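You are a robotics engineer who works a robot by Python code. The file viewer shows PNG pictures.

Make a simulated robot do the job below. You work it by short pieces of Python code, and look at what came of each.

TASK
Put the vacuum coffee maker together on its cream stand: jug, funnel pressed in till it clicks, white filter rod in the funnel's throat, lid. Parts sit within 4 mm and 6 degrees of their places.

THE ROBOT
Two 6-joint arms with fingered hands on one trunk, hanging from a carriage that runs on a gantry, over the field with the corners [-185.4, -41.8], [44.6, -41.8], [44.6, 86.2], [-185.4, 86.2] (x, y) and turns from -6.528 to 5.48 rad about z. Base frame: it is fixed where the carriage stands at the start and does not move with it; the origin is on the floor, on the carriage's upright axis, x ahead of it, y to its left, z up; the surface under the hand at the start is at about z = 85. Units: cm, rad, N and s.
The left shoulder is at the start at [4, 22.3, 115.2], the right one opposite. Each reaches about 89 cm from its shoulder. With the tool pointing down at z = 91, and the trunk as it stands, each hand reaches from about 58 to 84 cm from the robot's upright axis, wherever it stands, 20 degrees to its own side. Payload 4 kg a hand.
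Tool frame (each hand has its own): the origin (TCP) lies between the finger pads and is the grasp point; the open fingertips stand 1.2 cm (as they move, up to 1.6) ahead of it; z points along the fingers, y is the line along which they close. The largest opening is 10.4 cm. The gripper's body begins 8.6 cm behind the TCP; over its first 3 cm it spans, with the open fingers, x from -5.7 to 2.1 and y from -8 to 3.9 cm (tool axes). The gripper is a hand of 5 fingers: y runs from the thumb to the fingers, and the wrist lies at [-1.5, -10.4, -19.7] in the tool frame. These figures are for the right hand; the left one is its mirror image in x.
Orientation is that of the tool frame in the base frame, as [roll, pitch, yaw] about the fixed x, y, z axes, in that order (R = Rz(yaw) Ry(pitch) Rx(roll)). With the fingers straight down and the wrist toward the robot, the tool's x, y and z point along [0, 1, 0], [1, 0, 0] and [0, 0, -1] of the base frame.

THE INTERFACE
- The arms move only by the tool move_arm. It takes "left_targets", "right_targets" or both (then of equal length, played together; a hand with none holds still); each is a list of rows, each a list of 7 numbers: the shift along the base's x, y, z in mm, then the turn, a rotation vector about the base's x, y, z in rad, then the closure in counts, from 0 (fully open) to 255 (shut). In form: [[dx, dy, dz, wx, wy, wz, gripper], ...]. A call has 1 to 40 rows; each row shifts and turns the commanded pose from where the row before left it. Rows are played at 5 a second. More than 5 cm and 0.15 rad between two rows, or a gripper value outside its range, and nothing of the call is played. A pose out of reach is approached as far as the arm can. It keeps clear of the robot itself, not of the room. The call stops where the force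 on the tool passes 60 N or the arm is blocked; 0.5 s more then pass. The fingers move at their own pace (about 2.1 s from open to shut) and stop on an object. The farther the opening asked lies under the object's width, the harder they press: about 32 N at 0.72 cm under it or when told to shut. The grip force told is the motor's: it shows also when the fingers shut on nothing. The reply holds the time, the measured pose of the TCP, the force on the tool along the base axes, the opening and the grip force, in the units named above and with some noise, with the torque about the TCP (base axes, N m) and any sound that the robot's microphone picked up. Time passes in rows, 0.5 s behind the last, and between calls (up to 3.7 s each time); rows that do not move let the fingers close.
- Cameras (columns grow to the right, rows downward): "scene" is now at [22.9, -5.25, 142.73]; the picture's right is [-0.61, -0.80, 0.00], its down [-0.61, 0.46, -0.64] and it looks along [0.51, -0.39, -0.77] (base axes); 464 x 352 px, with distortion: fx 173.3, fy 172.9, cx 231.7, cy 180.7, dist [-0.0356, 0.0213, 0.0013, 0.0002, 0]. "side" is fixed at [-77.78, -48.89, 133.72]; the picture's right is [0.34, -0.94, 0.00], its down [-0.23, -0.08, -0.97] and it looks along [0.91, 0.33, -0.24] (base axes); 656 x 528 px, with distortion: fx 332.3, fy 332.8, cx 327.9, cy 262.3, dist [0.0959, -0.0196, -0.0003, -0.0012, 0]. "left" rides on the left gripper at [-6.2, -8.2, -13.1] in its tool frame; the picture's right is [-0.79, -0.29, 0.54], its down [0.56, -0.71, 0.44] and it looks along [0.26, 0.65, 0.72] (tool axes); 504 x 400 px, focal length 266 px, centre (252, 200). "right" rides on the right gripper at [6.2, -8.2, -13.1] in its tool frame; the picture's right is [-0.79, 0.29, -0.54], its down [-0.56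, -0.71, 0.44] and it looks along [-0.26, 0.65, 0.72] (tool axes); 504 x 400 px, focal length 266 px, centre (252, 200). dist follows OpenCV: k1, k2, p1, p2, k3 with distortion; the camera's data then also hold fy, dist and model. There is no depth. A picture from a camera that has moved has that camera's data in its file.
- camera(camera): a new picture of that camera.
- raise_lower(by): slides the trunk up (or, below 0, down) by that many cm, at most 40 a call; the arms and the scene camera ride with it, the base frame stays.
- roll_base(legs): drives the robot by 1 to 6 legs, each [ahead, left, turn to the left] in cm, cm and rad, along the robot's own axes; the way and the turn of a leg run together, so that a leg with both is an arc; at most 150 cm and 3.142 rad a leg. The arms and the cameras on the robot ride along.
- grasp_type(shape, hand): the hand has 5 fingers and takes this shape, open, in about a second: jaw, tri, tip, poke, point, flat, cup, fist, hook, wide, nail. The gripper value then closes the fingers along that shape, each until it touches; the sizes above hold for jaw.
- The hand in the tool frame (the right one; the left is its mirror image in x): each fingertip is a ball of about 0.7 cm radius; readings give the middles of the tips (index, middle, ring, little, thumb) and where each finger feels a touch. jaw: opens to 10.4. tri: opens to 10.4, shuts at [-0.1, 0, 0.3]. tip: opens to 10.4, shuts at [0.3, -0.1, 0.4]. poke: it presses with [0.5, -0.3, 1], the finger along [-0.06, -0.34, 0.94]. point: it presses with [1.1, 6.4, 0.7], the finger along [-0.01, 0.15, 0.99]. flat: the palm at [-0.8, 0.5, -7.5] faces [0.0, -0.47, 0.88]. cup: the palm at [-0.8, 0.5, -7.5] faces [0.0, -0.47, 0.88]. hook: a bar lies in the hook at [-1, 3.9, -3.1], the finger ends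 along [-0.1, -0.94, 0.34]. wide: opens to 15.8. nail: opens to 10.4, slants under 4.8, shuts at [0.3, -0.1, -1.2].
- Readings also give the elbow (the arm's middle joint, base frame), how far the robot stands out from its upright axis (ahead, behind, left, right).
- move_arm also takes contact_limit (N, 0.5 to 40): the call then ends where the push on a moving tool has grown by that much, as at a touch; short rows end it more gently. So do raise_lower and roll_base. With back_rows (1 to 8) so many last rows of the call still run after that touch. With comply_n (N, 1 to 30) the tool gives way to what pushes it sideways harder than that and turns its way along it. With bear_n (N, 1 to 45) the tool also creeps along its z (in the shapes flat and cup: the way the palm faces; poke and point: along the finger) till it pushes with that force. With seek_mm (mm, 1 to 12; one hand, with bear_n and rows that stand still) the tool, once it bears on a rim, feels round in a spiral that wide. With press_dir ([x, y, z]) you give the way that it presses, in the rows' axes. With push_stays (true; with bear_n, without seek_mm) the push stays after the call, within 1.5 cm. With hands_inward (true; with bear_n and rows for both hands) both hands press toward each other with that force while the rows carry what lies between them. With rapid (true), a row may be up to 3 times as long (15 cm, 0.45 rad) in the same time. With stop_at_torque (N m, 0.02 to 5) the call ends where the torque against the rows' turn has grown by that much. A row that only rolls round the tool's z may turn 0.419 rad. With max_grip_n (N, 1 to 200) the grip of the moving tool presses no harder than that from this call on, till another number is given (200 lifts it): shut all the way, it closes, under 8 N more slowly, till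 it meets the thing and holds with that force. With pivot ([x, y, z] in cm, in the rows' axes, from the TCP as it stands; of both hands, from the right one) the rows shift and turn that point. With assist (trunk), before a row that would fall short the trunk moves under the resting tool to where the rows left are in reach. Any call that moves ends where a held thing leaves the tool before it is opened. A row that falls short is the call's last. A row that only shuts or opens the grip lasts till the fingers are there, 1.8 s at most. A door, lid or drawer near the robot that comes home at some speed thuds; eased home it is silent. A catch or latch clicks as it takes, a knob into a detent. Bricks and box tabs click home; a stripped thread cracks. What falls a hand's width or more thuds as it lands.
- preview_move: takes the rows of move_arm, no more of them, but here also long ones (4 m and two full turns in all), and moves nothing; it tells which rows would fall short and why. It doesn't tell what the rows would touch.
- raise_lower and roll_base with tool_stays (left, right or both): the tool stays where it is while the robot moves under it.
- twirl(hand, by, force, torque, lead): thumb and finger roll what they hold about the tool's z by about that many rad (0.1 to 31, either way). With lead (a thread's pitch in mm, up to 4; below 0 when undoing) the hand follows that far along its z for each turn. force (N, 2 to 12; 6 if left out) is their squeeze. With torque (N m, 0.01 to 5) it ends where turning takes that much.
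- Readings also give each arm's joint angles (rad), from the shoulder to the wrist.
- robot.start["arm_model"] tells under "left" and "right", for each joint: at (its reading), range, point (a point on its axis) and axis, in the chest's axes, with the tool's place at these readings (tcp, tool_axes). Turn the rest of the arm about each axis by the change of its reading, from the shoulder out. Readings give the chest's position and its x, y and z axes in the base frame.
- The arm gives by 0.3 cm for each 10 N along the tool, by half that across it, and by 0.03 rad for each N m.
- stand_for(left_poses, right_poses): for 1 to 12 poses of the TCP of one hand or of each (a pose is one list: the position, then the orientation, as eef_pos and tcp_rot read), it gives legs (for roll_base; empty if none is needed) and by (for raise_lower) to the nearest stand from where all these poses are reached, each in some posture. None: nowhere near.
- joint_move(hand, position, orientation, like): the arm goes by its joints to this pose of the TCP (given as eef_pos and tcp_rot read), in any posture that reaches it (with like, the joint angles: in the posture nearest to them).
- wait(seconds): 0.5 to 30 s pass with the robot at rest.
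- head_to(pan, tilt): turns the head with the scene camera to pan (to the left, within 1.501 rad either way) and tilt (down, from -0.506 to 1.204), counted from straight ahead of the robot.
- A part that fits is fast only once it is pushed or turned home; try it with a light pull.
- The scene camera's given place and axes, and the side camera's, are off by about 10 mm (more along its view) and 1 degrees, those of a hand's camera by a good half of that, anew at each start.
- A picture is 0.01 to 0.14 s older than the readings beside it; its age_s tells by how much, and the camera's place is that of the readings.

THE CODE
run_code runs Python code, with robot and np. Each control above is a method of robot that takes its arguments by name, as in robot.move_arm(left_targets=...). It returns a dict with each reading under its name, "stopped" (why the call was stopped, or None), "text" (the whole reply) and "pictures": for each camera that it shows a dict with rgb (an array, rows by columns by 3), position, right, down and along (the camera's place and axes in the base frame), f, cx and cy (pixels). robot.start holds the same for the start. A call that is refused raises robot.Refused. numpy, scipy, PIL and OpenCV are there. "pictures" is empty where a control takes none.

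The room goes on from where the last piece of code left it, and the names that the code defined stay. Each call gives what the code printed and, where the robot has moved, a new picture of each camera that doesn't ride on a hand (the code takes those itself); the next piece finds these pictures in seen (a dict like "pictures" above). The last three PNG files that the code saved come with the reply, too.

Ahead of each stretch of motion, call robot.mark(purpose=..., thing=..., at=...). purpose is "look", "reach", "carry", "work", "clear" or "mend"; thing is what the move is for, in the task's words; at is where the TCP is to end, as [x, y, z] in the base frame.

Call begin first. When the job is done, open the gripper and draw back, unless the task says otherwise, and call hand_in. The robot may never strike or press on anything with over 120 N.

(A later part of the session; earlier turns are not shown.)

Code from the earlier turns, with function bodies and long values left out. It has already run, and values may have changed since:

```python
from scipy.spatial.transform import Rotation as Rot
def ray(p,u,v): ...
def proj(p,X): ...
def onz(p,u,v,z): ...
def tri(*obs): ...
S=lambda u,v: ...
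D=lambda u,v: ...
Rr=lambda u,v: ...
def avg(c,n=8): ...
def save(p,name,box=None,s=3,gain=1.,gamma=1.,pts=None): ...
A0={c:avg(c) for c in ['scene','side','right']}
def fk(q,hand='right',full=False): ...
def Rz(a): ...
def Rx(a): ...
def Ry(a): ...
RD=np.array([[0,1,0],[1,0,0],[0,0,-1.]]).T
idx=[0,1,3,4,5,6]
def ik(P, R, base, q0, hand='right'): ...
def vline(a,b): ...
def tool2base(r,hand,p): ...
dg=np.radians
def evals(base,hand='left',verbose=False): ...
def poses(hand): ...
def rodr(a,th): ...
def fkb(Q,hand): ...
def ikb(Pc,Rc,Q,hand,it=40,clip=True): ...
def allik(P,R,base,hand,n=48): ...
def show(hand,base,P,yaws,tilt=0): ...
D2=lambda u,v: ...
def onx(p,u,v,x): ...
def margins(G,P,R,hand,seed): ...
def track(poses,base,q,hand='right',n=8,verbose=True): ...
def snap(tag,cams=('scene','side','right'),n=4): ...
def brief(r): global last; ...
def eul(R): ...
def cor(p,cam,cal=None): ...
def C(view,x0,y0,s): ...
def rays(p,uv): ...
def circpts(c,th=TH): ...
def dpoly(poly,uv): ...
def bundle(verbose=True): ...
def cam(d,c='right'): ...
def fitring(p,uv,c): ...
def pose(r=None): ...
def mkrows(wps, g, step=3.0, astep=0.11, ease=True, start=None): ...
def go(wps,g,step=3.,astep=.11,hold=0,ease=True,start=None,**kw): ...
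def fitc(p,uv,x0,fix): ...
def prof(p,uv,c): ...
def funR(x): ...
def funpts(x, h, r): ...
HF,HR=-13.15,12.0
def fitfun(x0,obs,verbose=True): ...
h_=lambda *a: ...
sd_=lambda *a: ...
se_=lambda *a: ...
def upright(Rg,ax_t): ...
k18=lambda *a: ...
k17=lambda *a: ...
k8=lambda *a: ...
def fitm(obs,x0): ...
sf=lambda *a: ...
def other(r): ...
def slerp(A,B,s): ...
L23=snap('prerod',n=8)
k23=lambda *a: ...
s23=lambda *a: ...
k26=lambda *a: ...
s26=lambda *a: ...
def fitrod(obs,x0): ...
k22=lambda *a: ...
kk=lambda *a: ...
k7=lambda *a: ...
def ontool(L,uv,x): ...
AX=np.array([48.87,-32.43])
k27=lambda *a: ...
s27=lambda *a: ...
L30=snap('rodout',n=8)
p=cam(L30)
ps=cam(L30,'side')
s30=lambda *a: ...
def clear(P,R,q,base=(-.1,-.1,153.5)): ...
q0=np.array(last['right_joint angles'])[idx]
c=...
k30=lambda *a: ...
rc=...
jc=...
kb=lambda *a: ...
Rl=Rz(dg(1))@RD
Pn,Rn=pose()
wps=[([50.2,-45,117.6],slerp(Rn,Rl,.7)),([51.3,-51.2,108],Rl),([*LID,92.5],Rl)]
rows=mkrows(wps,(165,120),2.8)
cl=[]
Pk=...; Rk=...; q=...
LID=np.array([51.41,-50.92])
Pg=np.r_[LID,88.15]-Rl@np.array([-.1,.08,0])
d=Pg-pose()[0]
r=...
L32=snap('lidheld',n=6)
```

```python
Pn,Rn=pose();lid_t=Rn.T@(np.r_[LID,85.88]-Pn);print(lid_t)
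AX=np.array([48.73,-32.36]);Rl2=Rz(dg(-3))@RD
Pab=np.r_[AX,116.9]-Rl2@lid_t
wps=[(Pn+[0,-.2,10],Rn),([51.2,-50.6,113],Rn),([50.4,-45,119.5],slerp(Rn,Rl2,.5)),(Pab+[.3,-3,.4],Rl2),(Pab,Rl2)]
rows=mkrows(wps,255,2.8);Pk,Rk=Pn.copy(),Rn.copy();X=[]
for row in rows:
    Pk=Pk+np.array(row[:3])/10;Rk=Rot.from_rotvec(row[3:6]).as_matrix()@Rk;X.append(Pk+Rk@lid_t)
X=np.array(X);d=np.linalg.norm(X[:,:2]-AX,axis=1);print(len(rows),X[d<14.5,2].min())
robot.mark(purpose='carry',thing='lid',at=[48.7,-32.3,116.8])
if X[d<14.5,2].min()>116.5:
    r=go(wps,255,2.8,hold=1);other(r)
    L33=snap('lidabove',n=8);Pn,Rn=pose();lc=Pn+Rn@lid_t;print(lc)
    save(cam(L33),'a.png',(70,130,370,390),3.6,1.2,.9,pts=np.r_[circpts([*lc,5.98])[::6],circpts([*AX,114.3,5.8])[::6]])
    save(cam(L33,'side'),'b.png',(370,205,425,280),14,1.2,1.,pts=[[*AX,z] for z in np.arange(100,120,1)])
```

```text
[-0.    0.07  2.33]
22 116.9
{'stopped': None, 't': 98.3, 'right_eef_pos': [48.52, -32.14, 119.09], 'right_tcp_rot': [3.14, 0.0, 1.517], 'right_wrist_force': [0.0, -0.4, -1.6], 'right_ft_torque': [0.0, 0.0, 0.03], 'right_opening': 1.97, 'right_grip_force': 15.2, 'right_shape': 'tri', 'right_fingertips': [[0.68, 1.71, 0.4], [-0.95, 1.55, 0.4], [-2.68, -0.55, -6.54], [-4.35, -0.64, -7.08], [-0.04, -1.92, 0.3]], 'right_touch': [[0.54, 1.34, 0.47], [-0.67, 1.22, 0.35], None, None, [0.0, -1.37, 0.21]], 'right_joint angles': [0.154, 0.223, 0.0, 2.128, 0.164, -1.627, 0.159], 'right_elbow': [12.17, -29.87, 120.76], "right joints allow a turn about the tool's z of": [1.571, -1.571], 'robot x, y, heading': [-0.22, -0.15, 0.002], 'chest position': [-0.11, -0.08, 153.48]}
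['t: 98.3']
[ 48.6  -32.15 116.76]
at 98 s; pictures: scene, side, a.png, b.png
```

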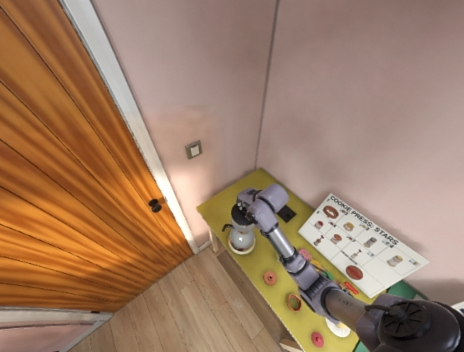

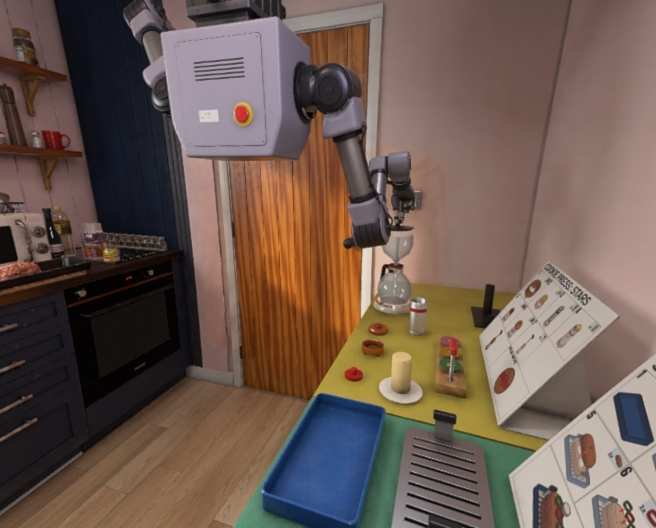

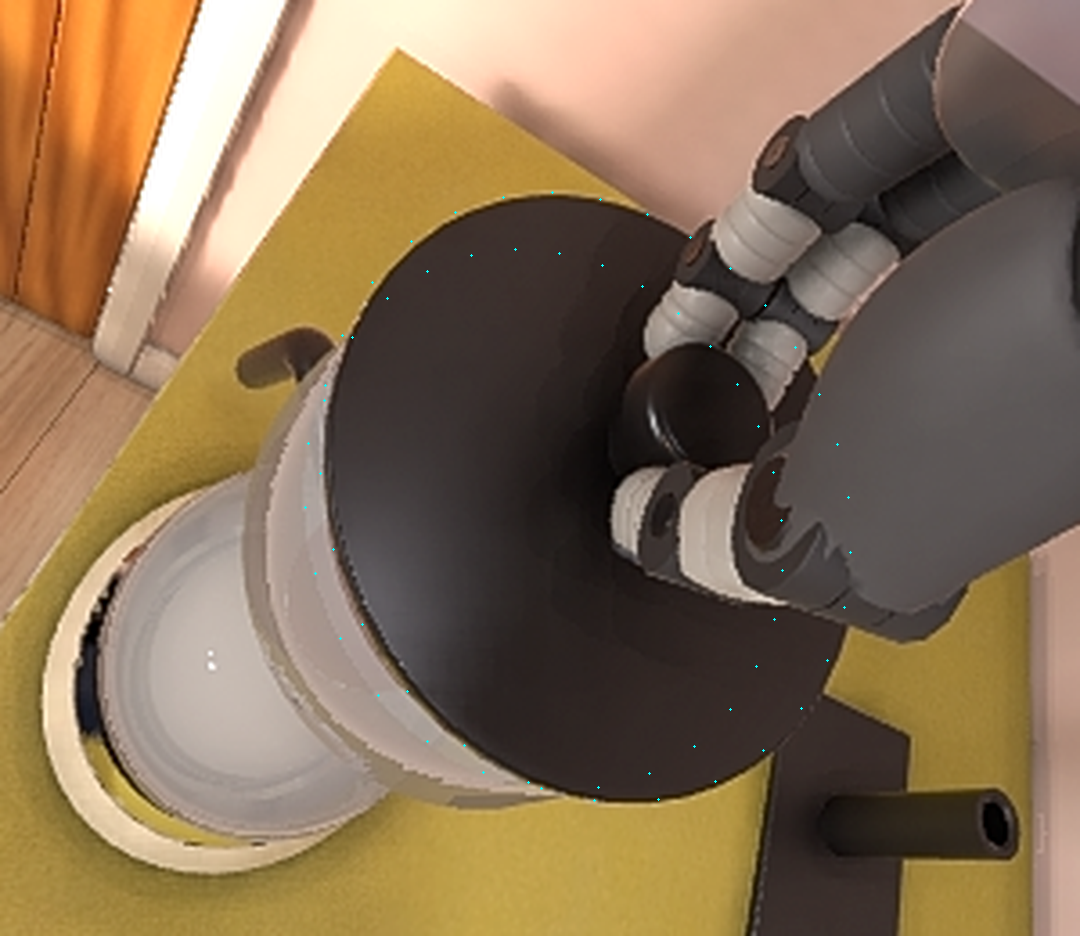

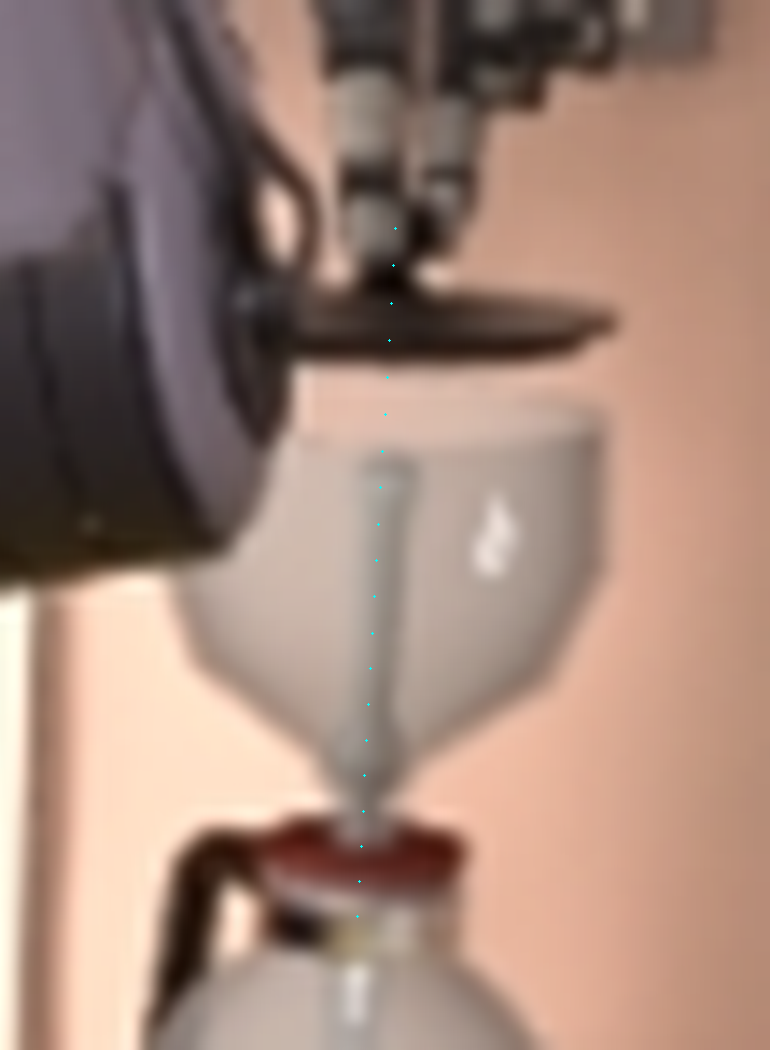

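```python
rows=[[.7,-1.1,-3,0,0,0,255]]*2+[[0,0,-3,0,0,0,255]]*3+[[0,0,-2,0,0,0,255]]*7
r=brief(robot.move_arm(right_targets=rows,contact_limit=4));other(r)
L34=snap('lidon',n=8);Pn,Rn=pose();lc=Pn+Rn@lid_t;print(lc)
save(cam(L34),'a.png',(70,130,370,390),3.6,1.2,.9,pts=np.r_[circpts([*lc,5.98])[::6]])
save(cam(L34,'side'),'b.png',(370,205,425,280),14,1.2,1.,pts=[[*AX,z] for z in np.arange(100,120,1)])
```

```text
{'stopped': "stopped in row 11 (right hand): the force on the tool changed by as much as was asked; the commanded pose now lies on the row's line, as far along as the tool got", 't': 101.0, 'right_eef_pos': [48.62, -32.26, 116.96], 'right_tcp_rot': [-3.141, 0.0, 1.517], 'right_wrist_force': [0.6, -0.7, -1.5], 'right_ft_torque': [-0.03, -0.02, 0.01], 'right_opening': 2.04, 'right_grip_force': 15.9, 'right_shape': 'tri', 'right_fingertips': [[0.68, 1.71, 0.4], [-0.98, 1.6, 0.31], [-2.68, -0.55, -6.54], [-4.35, -0.64, -7.08], [-0.04, -1.92, 0.3]], 'right_touch': [[0.66, 1.27, 0.37], [-0.72, 1.13, 0.27], None, None, [-0.02, -1.44, 0.35]], 'right_joint angles': [0.12, 0.223, 0.0, 2.084, 0.161, -1.552, 0.152], 'right_elbow': [11.09, -29.93, 120.57], "right joints allow a turn about the tool's z of": [1.745, -1.571], 'robot x, y, heading': [-0.22, -0.15, 0.002], 'chest position': [-0.1, -0.09, 153.47], 'stopped in row 11 (right hand)': "the force on the tool changed by as much as was asked; the commanded pose now lies on the row's line, as far along as the tool got"}
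['t: 101.0', "stopped in row 11 (right hand): the force on the tool changed by as much as was asked; the commanded pose now lies on the row's line, as far along as the tool got"]
[ 48.69 -32.27 114.63]
at 101 s; pictures: scene, side, a.png, b.png
```

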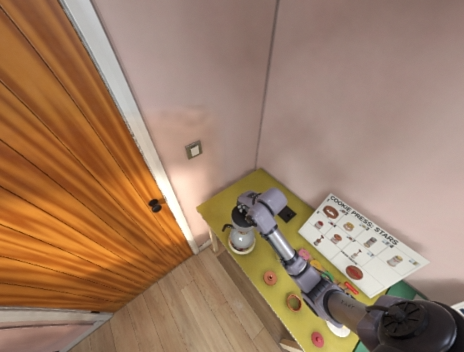

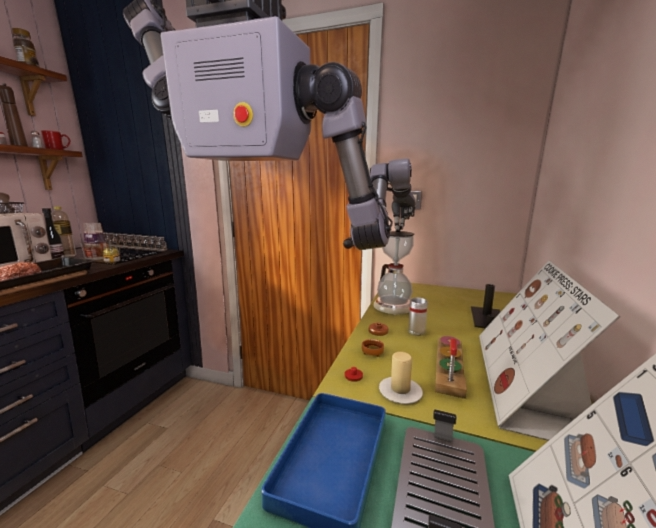

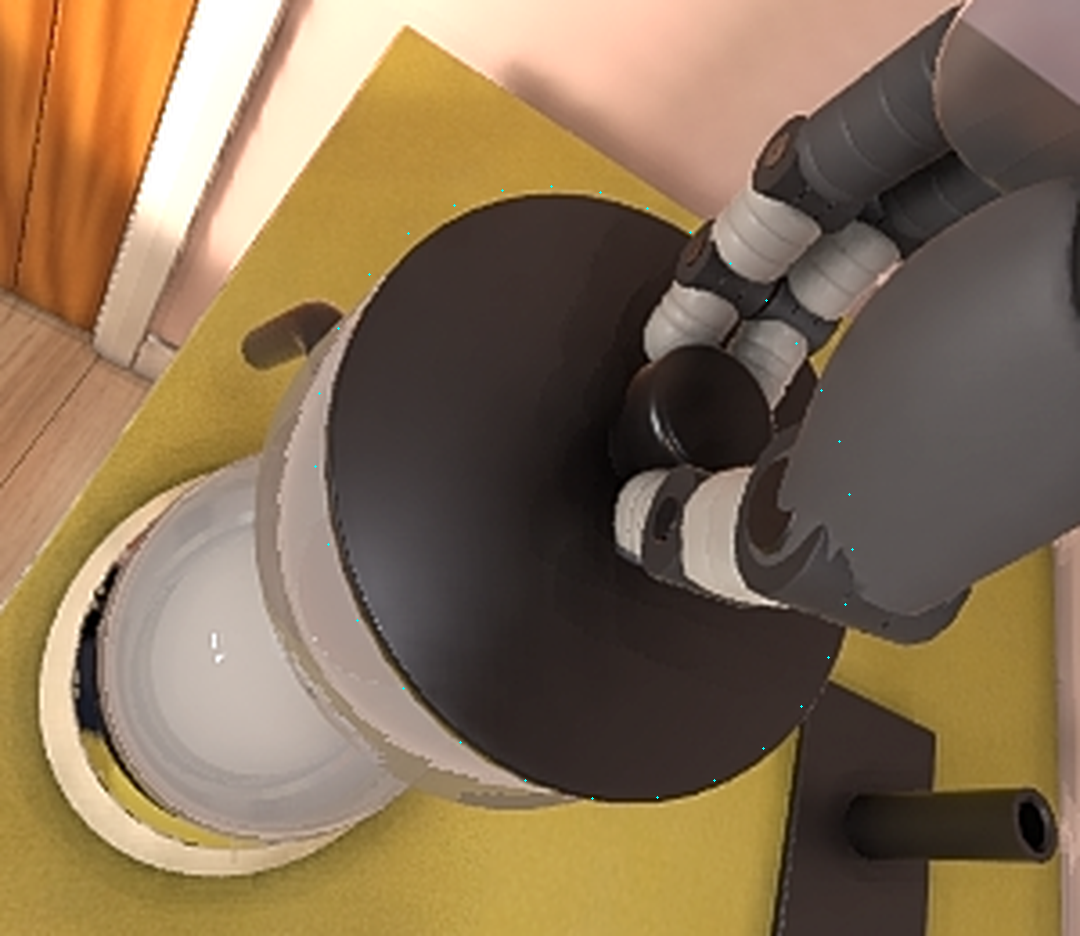

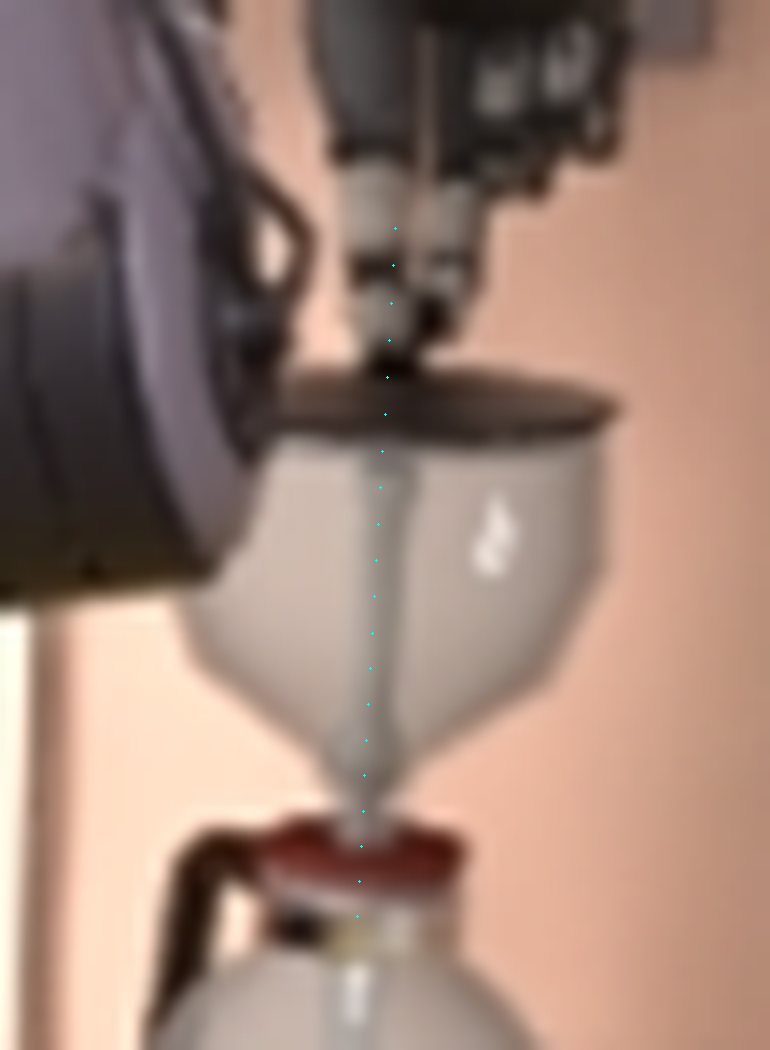

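```python
robot.mark(purpose='work',thing='lid',at=[48.65,-32.3,116.7])
r=brief(robot.move_arm(right_targets=[[0,0,-1.5,0,0,0,255]]*4+[[0,0,0,0,0,0,255]]*2,contact_limit=14));other(r)
L35=snap('lidpress',n=8);Pn,Rn=pose();lc=Pn+Rn@lid_t;print(lc)
save(cam(L35),'a.png',(70,130,370,390),3.6,1.2,.9)
save(cam(L35,'side'),'b.png',(370,205,425,280),14,1.2,1.,pts=[[*AX,z] for z in np.arange(100,120,1)])
```

```text
{'stopped': None, 't': 102.4, 'right_eef_pos': [48.84, -32.46, 116.63], 'right_tcp_rot': [3.139, 0.0, 1.517], 'right_wrist_force': [-1.5, 1.7, 6.7], 'right_mean force': [-0.95, 1.67, 5.73], 'right_ft_torque': [0.01, 0.04, 0.01], 'right_opening': 2.07, 'right_grip_force': 16.3, 'right_shape': 'tri', 'right_fingertips': [[0.77, 1.66, 0.43], [-0.98, 1.6, 0.31], [-2.68, -0.55, -6.54], [-4.35, -0.64, -7.08], [-0.04, -1.92, 0.3]], 'right_touch': [[0.6, 1.25, 0.28], [-0.71, 1.17, 0.28], None, None, [0.03, -1.37, 0.29]], 'right_joint angles': [0.119, 0.223, 0.0, 2.077, 0.161, -1.541, 0.152], 'right_elbow': [11.09, -29.93, 120.57], "right joints allow a turn about the tool's z of": [1.745, -1.571], 'robot x, y, heading': [-0.22, -0.15, 0.002], 'chest position': [-0.09, -0.09, 153.48]}
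['t: 102.4']
[ 48.92 -32.47 114.3 ]
at 102 s; pictures: scene, side, a.png, b.png
```

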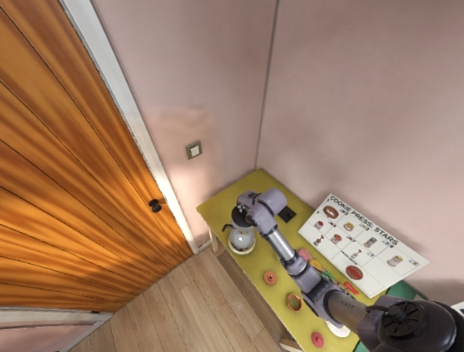

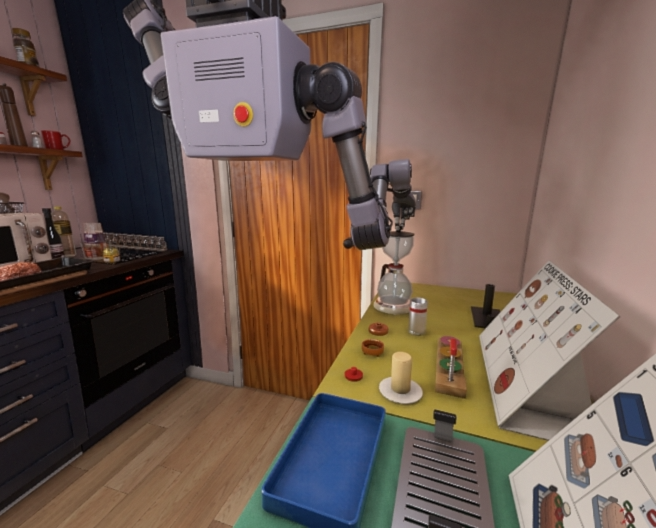

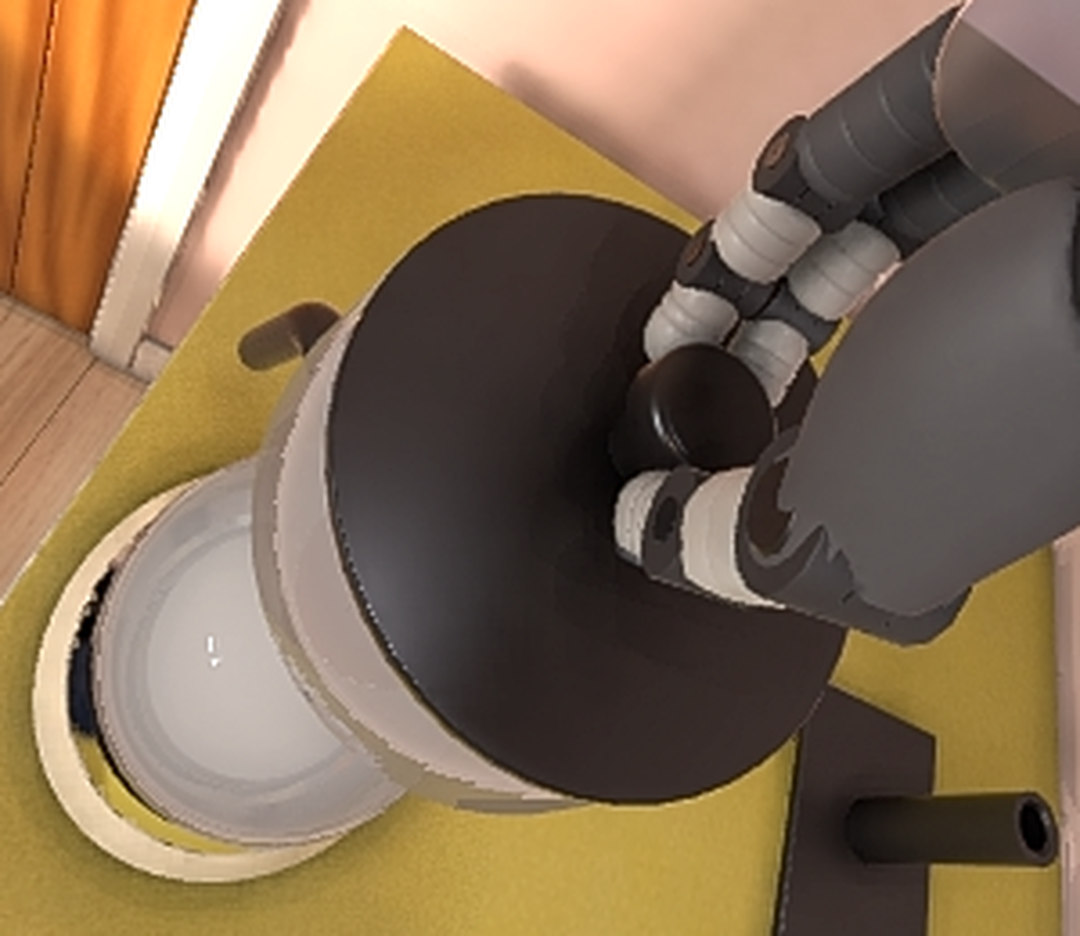

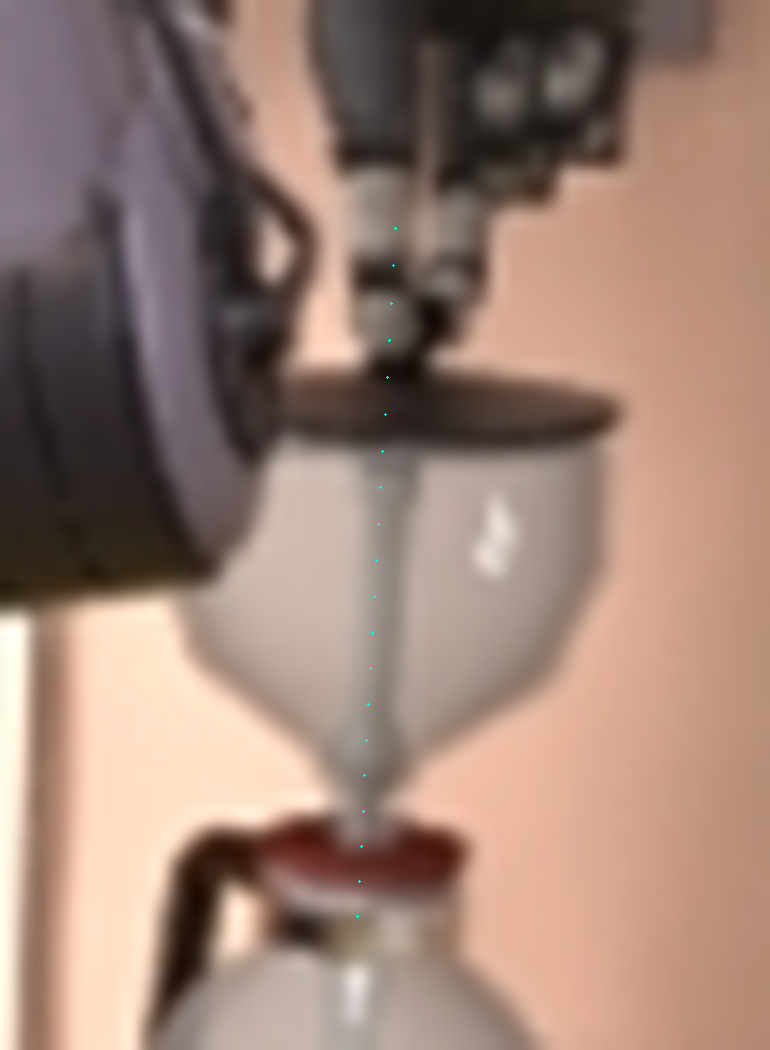

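```python
robot.mark(purpose='clear',thing='lid',at=[48,-49,126])
r=brief(robot.move_arm(right_targets=[[-.6,.7,2.5,0,0,0,255],[0,0,0,0,0,0,110]]));other(r)
L36=snap('lidfree',n=8);Pn,Rn=pose()
save(cam(L36),'c.png',(70,130,370,390),3.6,1.2,.9)
if last['right_opening']>4.5 and 'right_touch' not in last:
    r=go([(Pn+[0,0,4.5],Rn),([48.5,-49,126],Rz(dg(-8))@RD)],(110,0),2.4,hold=1);other(r)
L37=snap('end',n=12)
save(cam(L37),'a.png',None,2,1.1,.9)
save(cam(L37,'side'),'b.png',(365,215,435,322),10,1.2,1.,pts=[[*AX,z] for z in np.arange(88,120,1)])
```

```text
{'stopped': None, 't': 104.3, 'right_eef_pos': [48.73, -32.41, 116.69], 'right_tcp_rot': [3.14, 0.0, 1.517], 'right_wrist_force': [0.5, -0.3, 0.0], 'right_ft_torque': [0.01, 0.01, 0.0], 'right_opening': 5.8, 'right_grip_force': 0.0, 'right_shape': 'tri', 'right_fingertips': [[0.92, 3.51, 0.34], [-0.95, 3.69, 0.38], [-2.6, -0.77, -5.59], [-4.21, -0.96, -6.2], [0.02, -3.72, 0.3]], 'right_joint angles': [0.117, 0.22, 0.0, 2.079, 0.157, -1.543, 0.15], 'right_elbow': [11.0, -29.74, 120.59], "right joints allow a turn about the tool's z of": [1.745, -1.571], 'robot x, y, heading': [-0.22, -0.15, 0.002], 'chest position': [-0.1, -0.09, 153.48]}
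['t: 104.3']
{'stopped': None, 't': 107.5, 'right_eef_pos': [48.5, -48.89, 125.88], 'right_tcp_rot': [-3.14, 0.005, 1.432], 'right_wrist_force': [-0.4, 0.8, 0.2], 'right_ft_torque': [0.02, 0.04, 0.0], 'right_opening': 9.71, 'right_grip_force': 0.0, 'right_shape': 'tri', 'right_fingertips': [[1.07, 5.82, 0.26], [-0.97, 5.88, 0.41], [-2.6, -0.77, -5.59], [-4.21, -0.96, -6.2], [0.0, -6.0, 0.2]], 'right_joint angles': [0.0, 1.127, 0.0, 2.037, 0.817, -1.222, 0.592], 'right_elbow': [6.97, -53.66, 138.81], "right joints allow a turn about the tool's z of": [1.222, -1.571], 'robot x, y, heading': [-0.22, -0.15, 0.002], 'chest position': [-0.1, -0.09, 153.48]}
['t: 107.5']
at 109 s; pictures: scene, side, c.png, a.png, b.png
```

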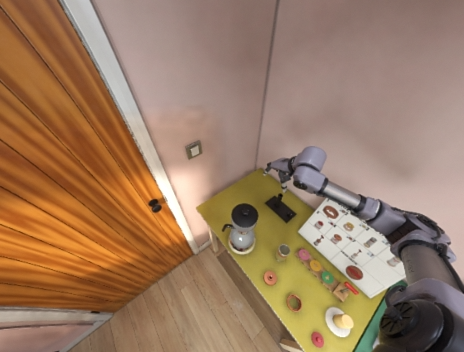

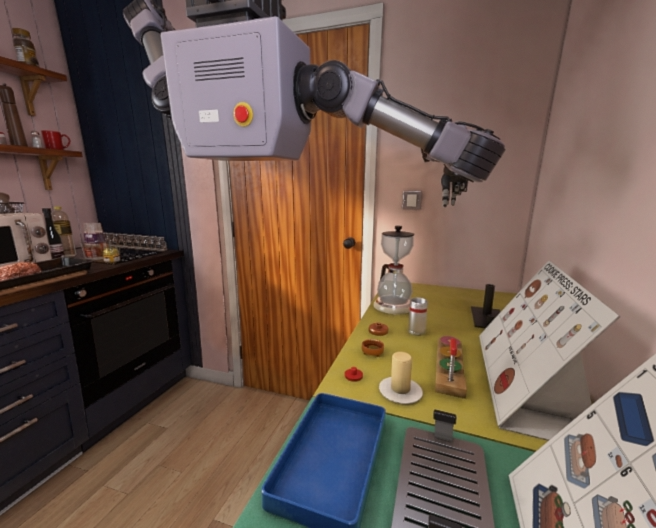

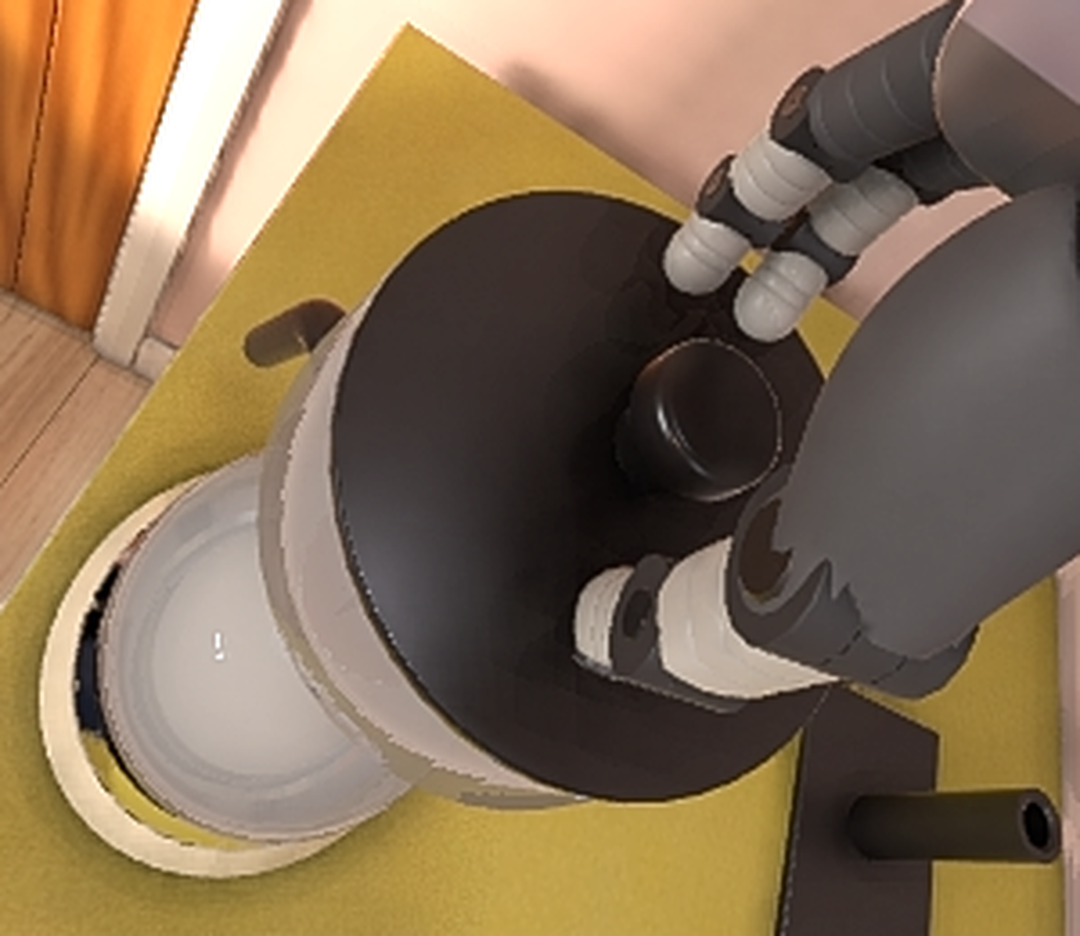

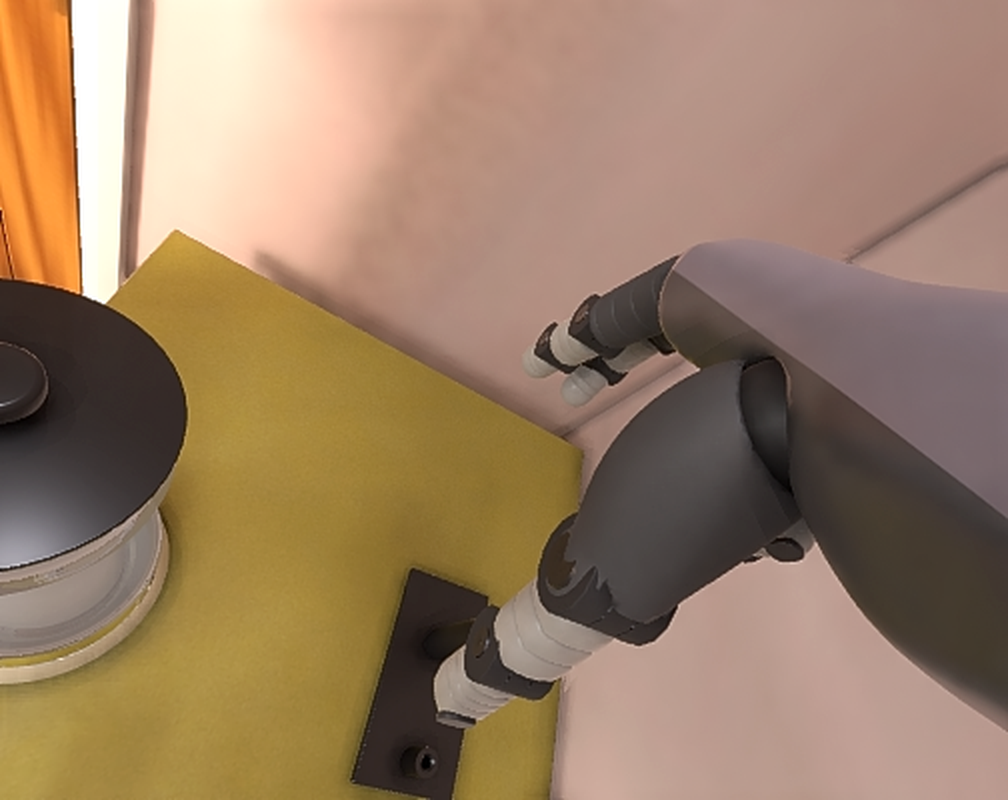

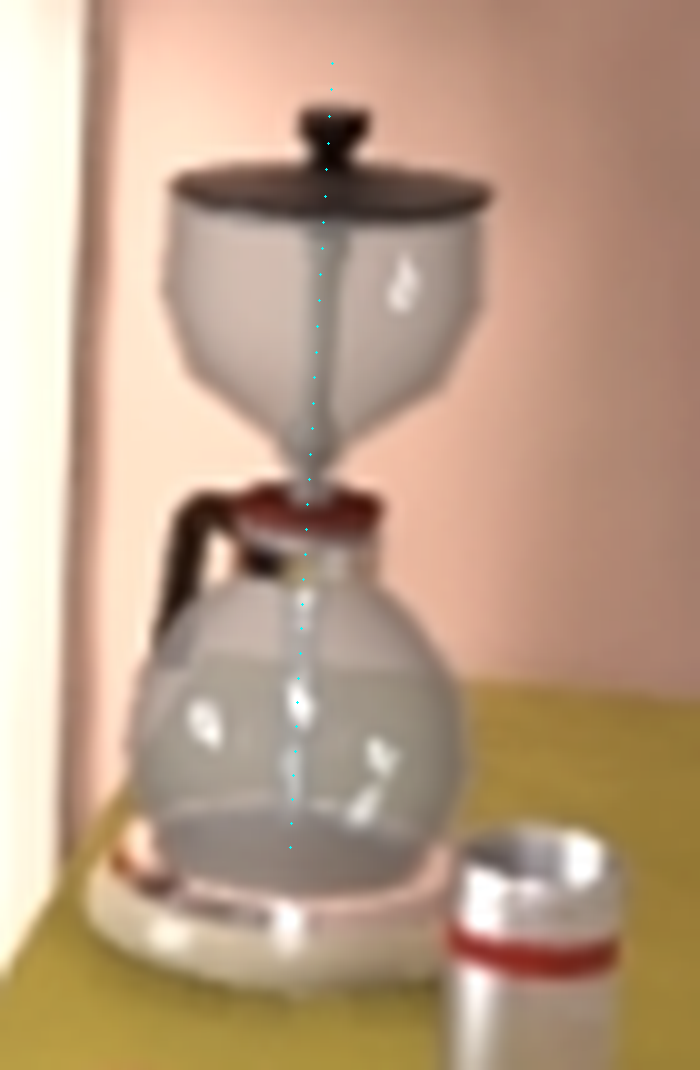

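```python
k36=lambda *a:C('',70,130,3.6)(*a)[1];p=cam(L36);ps=cam(L37,'side');s37=lambda *a:C('',365,215,10)(*a)[1]
print('lid',fitm([(p,k36(560,190,450,222,370,305,332,440,370,610,480,748,640,801,760,765,660,212)),(cam(L37),C('',0,0,2)(20,281,110,308,170,362,187,415,165,480,90,543,10,570)[1]),(ps,s37(168,187,496,195))],[*AX,114.4,5.98]))
print('side profile',prof(ps,s37(168,187,496,195,163,285,483,295,228,505,386,510,127,750,472,765,85,900,305,240,347,240,290,435,335,437),AX))
save(cam(L36),'a.png',(75,245,205,380),8,1.1,1.3)
save(cam(L37,'scene'),'b.png',(215,195,275,260),15,1.1,.9,pts=np.r_[circpts([*AX,114.4,5.98])[::8],circpts([*AX,87.09,7])[::8]])
a=A0['side']['rgb'].astype(float);b=L37['side']['rgb'].astype(float)
save({'rgb':np.clip(128+2*(b-a),0,255).astype(np.uint8)},'c.png',(250,220,656,528),2.6)
```

```text
lid (array([ 48.8 , -32.53, 114.59,   6.  ]), np.float64(1.5))
side profile [[  5.84 114.2 ]
 [ -6.18 114.29]
 [  5.87 110.42]
 [ -5.97 110.5 ]
 [  3.02 101.83]
 [ -2.93 101.96]
 [  6.51  91.67]
 [ -6.7   92.06]
 [  7.94  85.3 ]
 [  0.65 112.31]
 [ -0.9  112.36]
 [  0.81 104.72]
 [ -0.87 104.72]]
at 109 s; pictures: a.png, b.png, c.png
```

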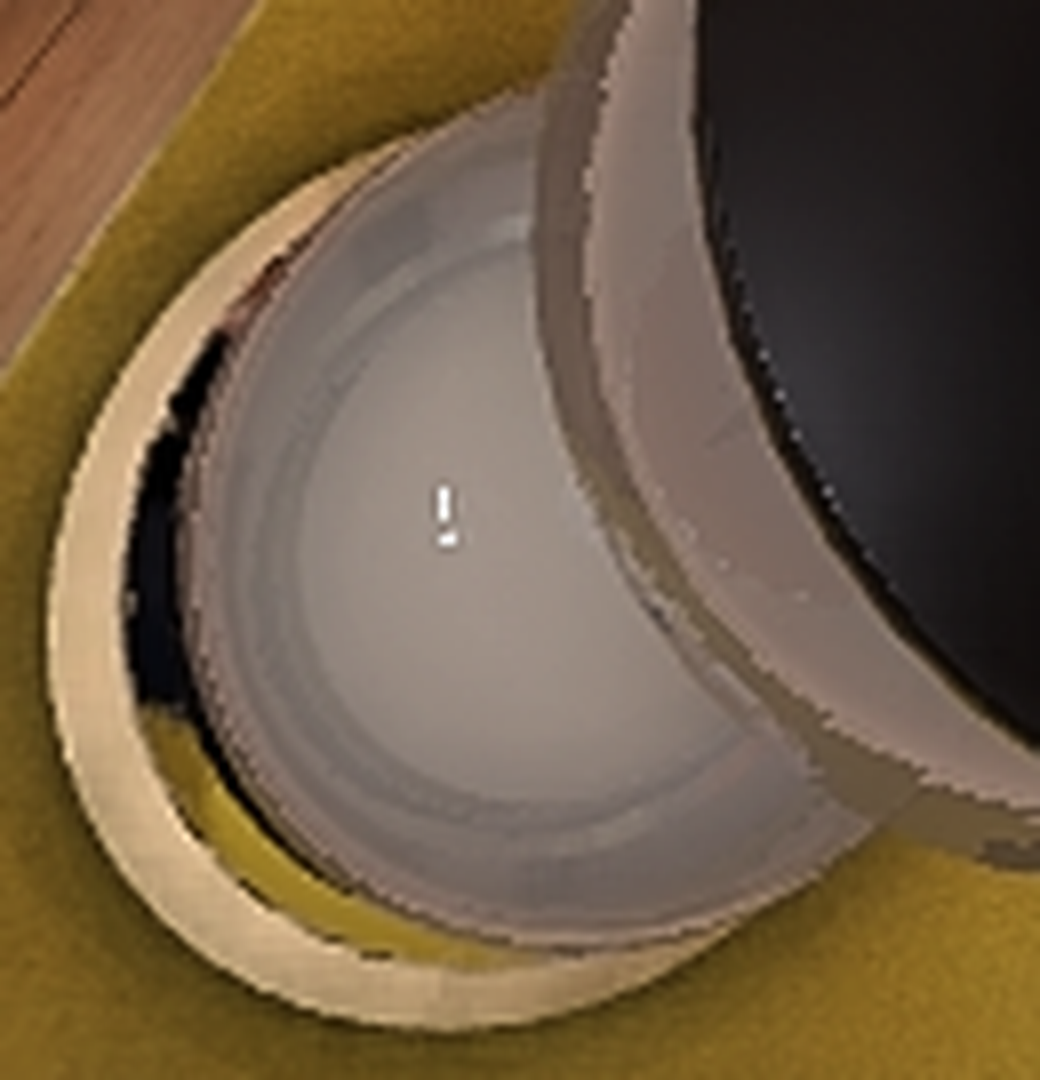

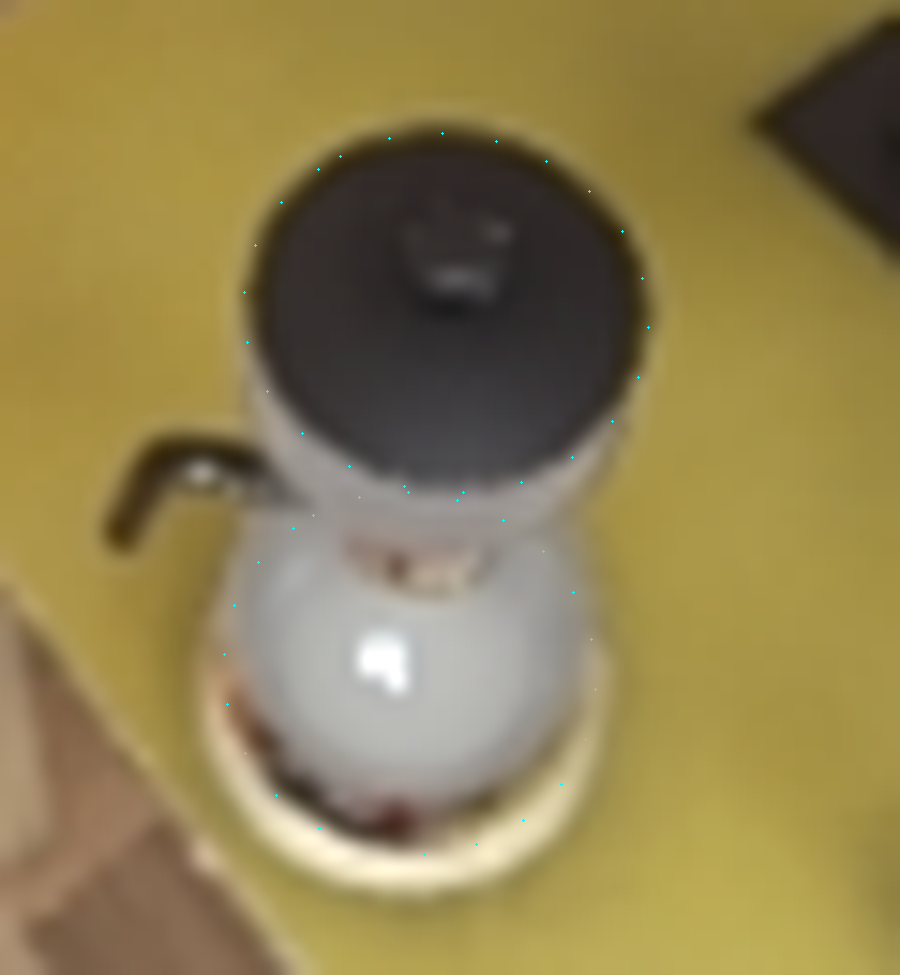

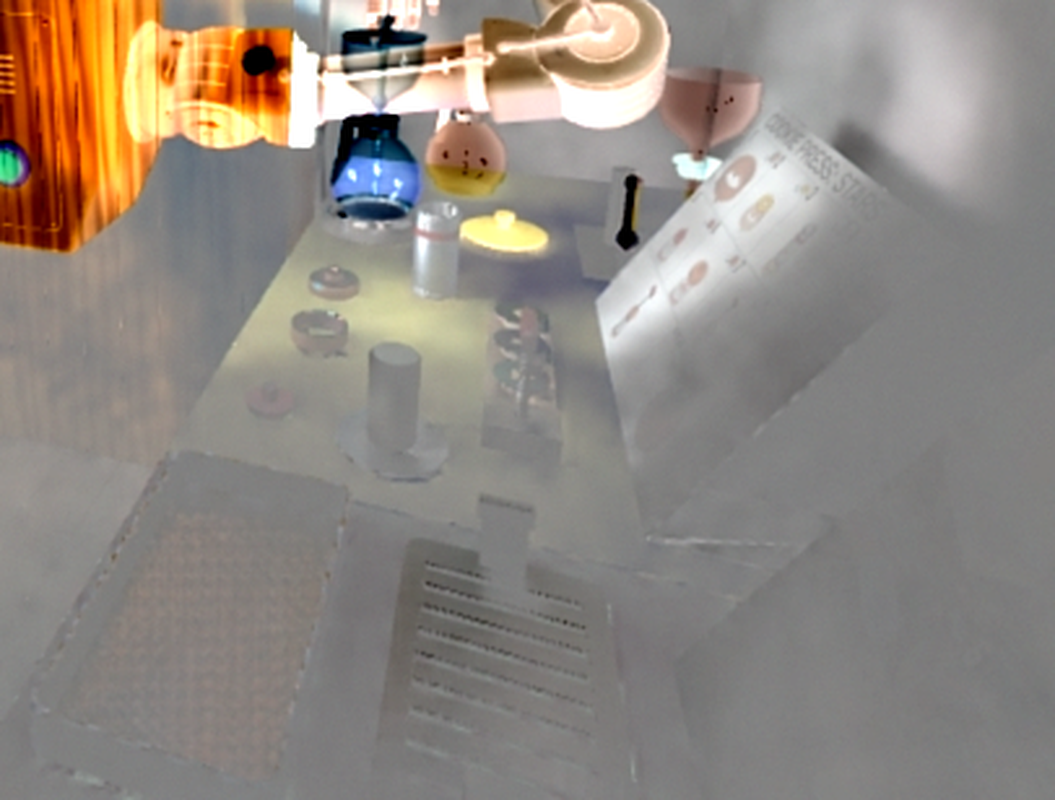

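```python
k=lambda *a:C('',75,245,8)(*a)[1];p=cam(L36)
rc=fitc(p,k(122,600,140,725,200,845,300,932,440,970,140,470,200,345,280,255),[48.85,-32.37,87.09,7.],[2,3])
jc=fitc(p,k(299,545,325,400,400,310,500,258,335,680,420,768,540,803,660,783,735,738),[48.7,-32.3,87.85,4.53],[2,3])
print(rc,jc,'offset',(jc[0]-rc[0])[:2])
```

```text
(array([ 48.75, -32.31,  87.09,   7.  ]), np.float64(0.4)) (array([ 48.77, -32.28,  87.85,   4.53]), np.float64(2.5)) offset [0.02 0.03]
at 109 s; pictures: none, as the robot has not moved
```

Request:
hand_in()

```text
Handed in.
```

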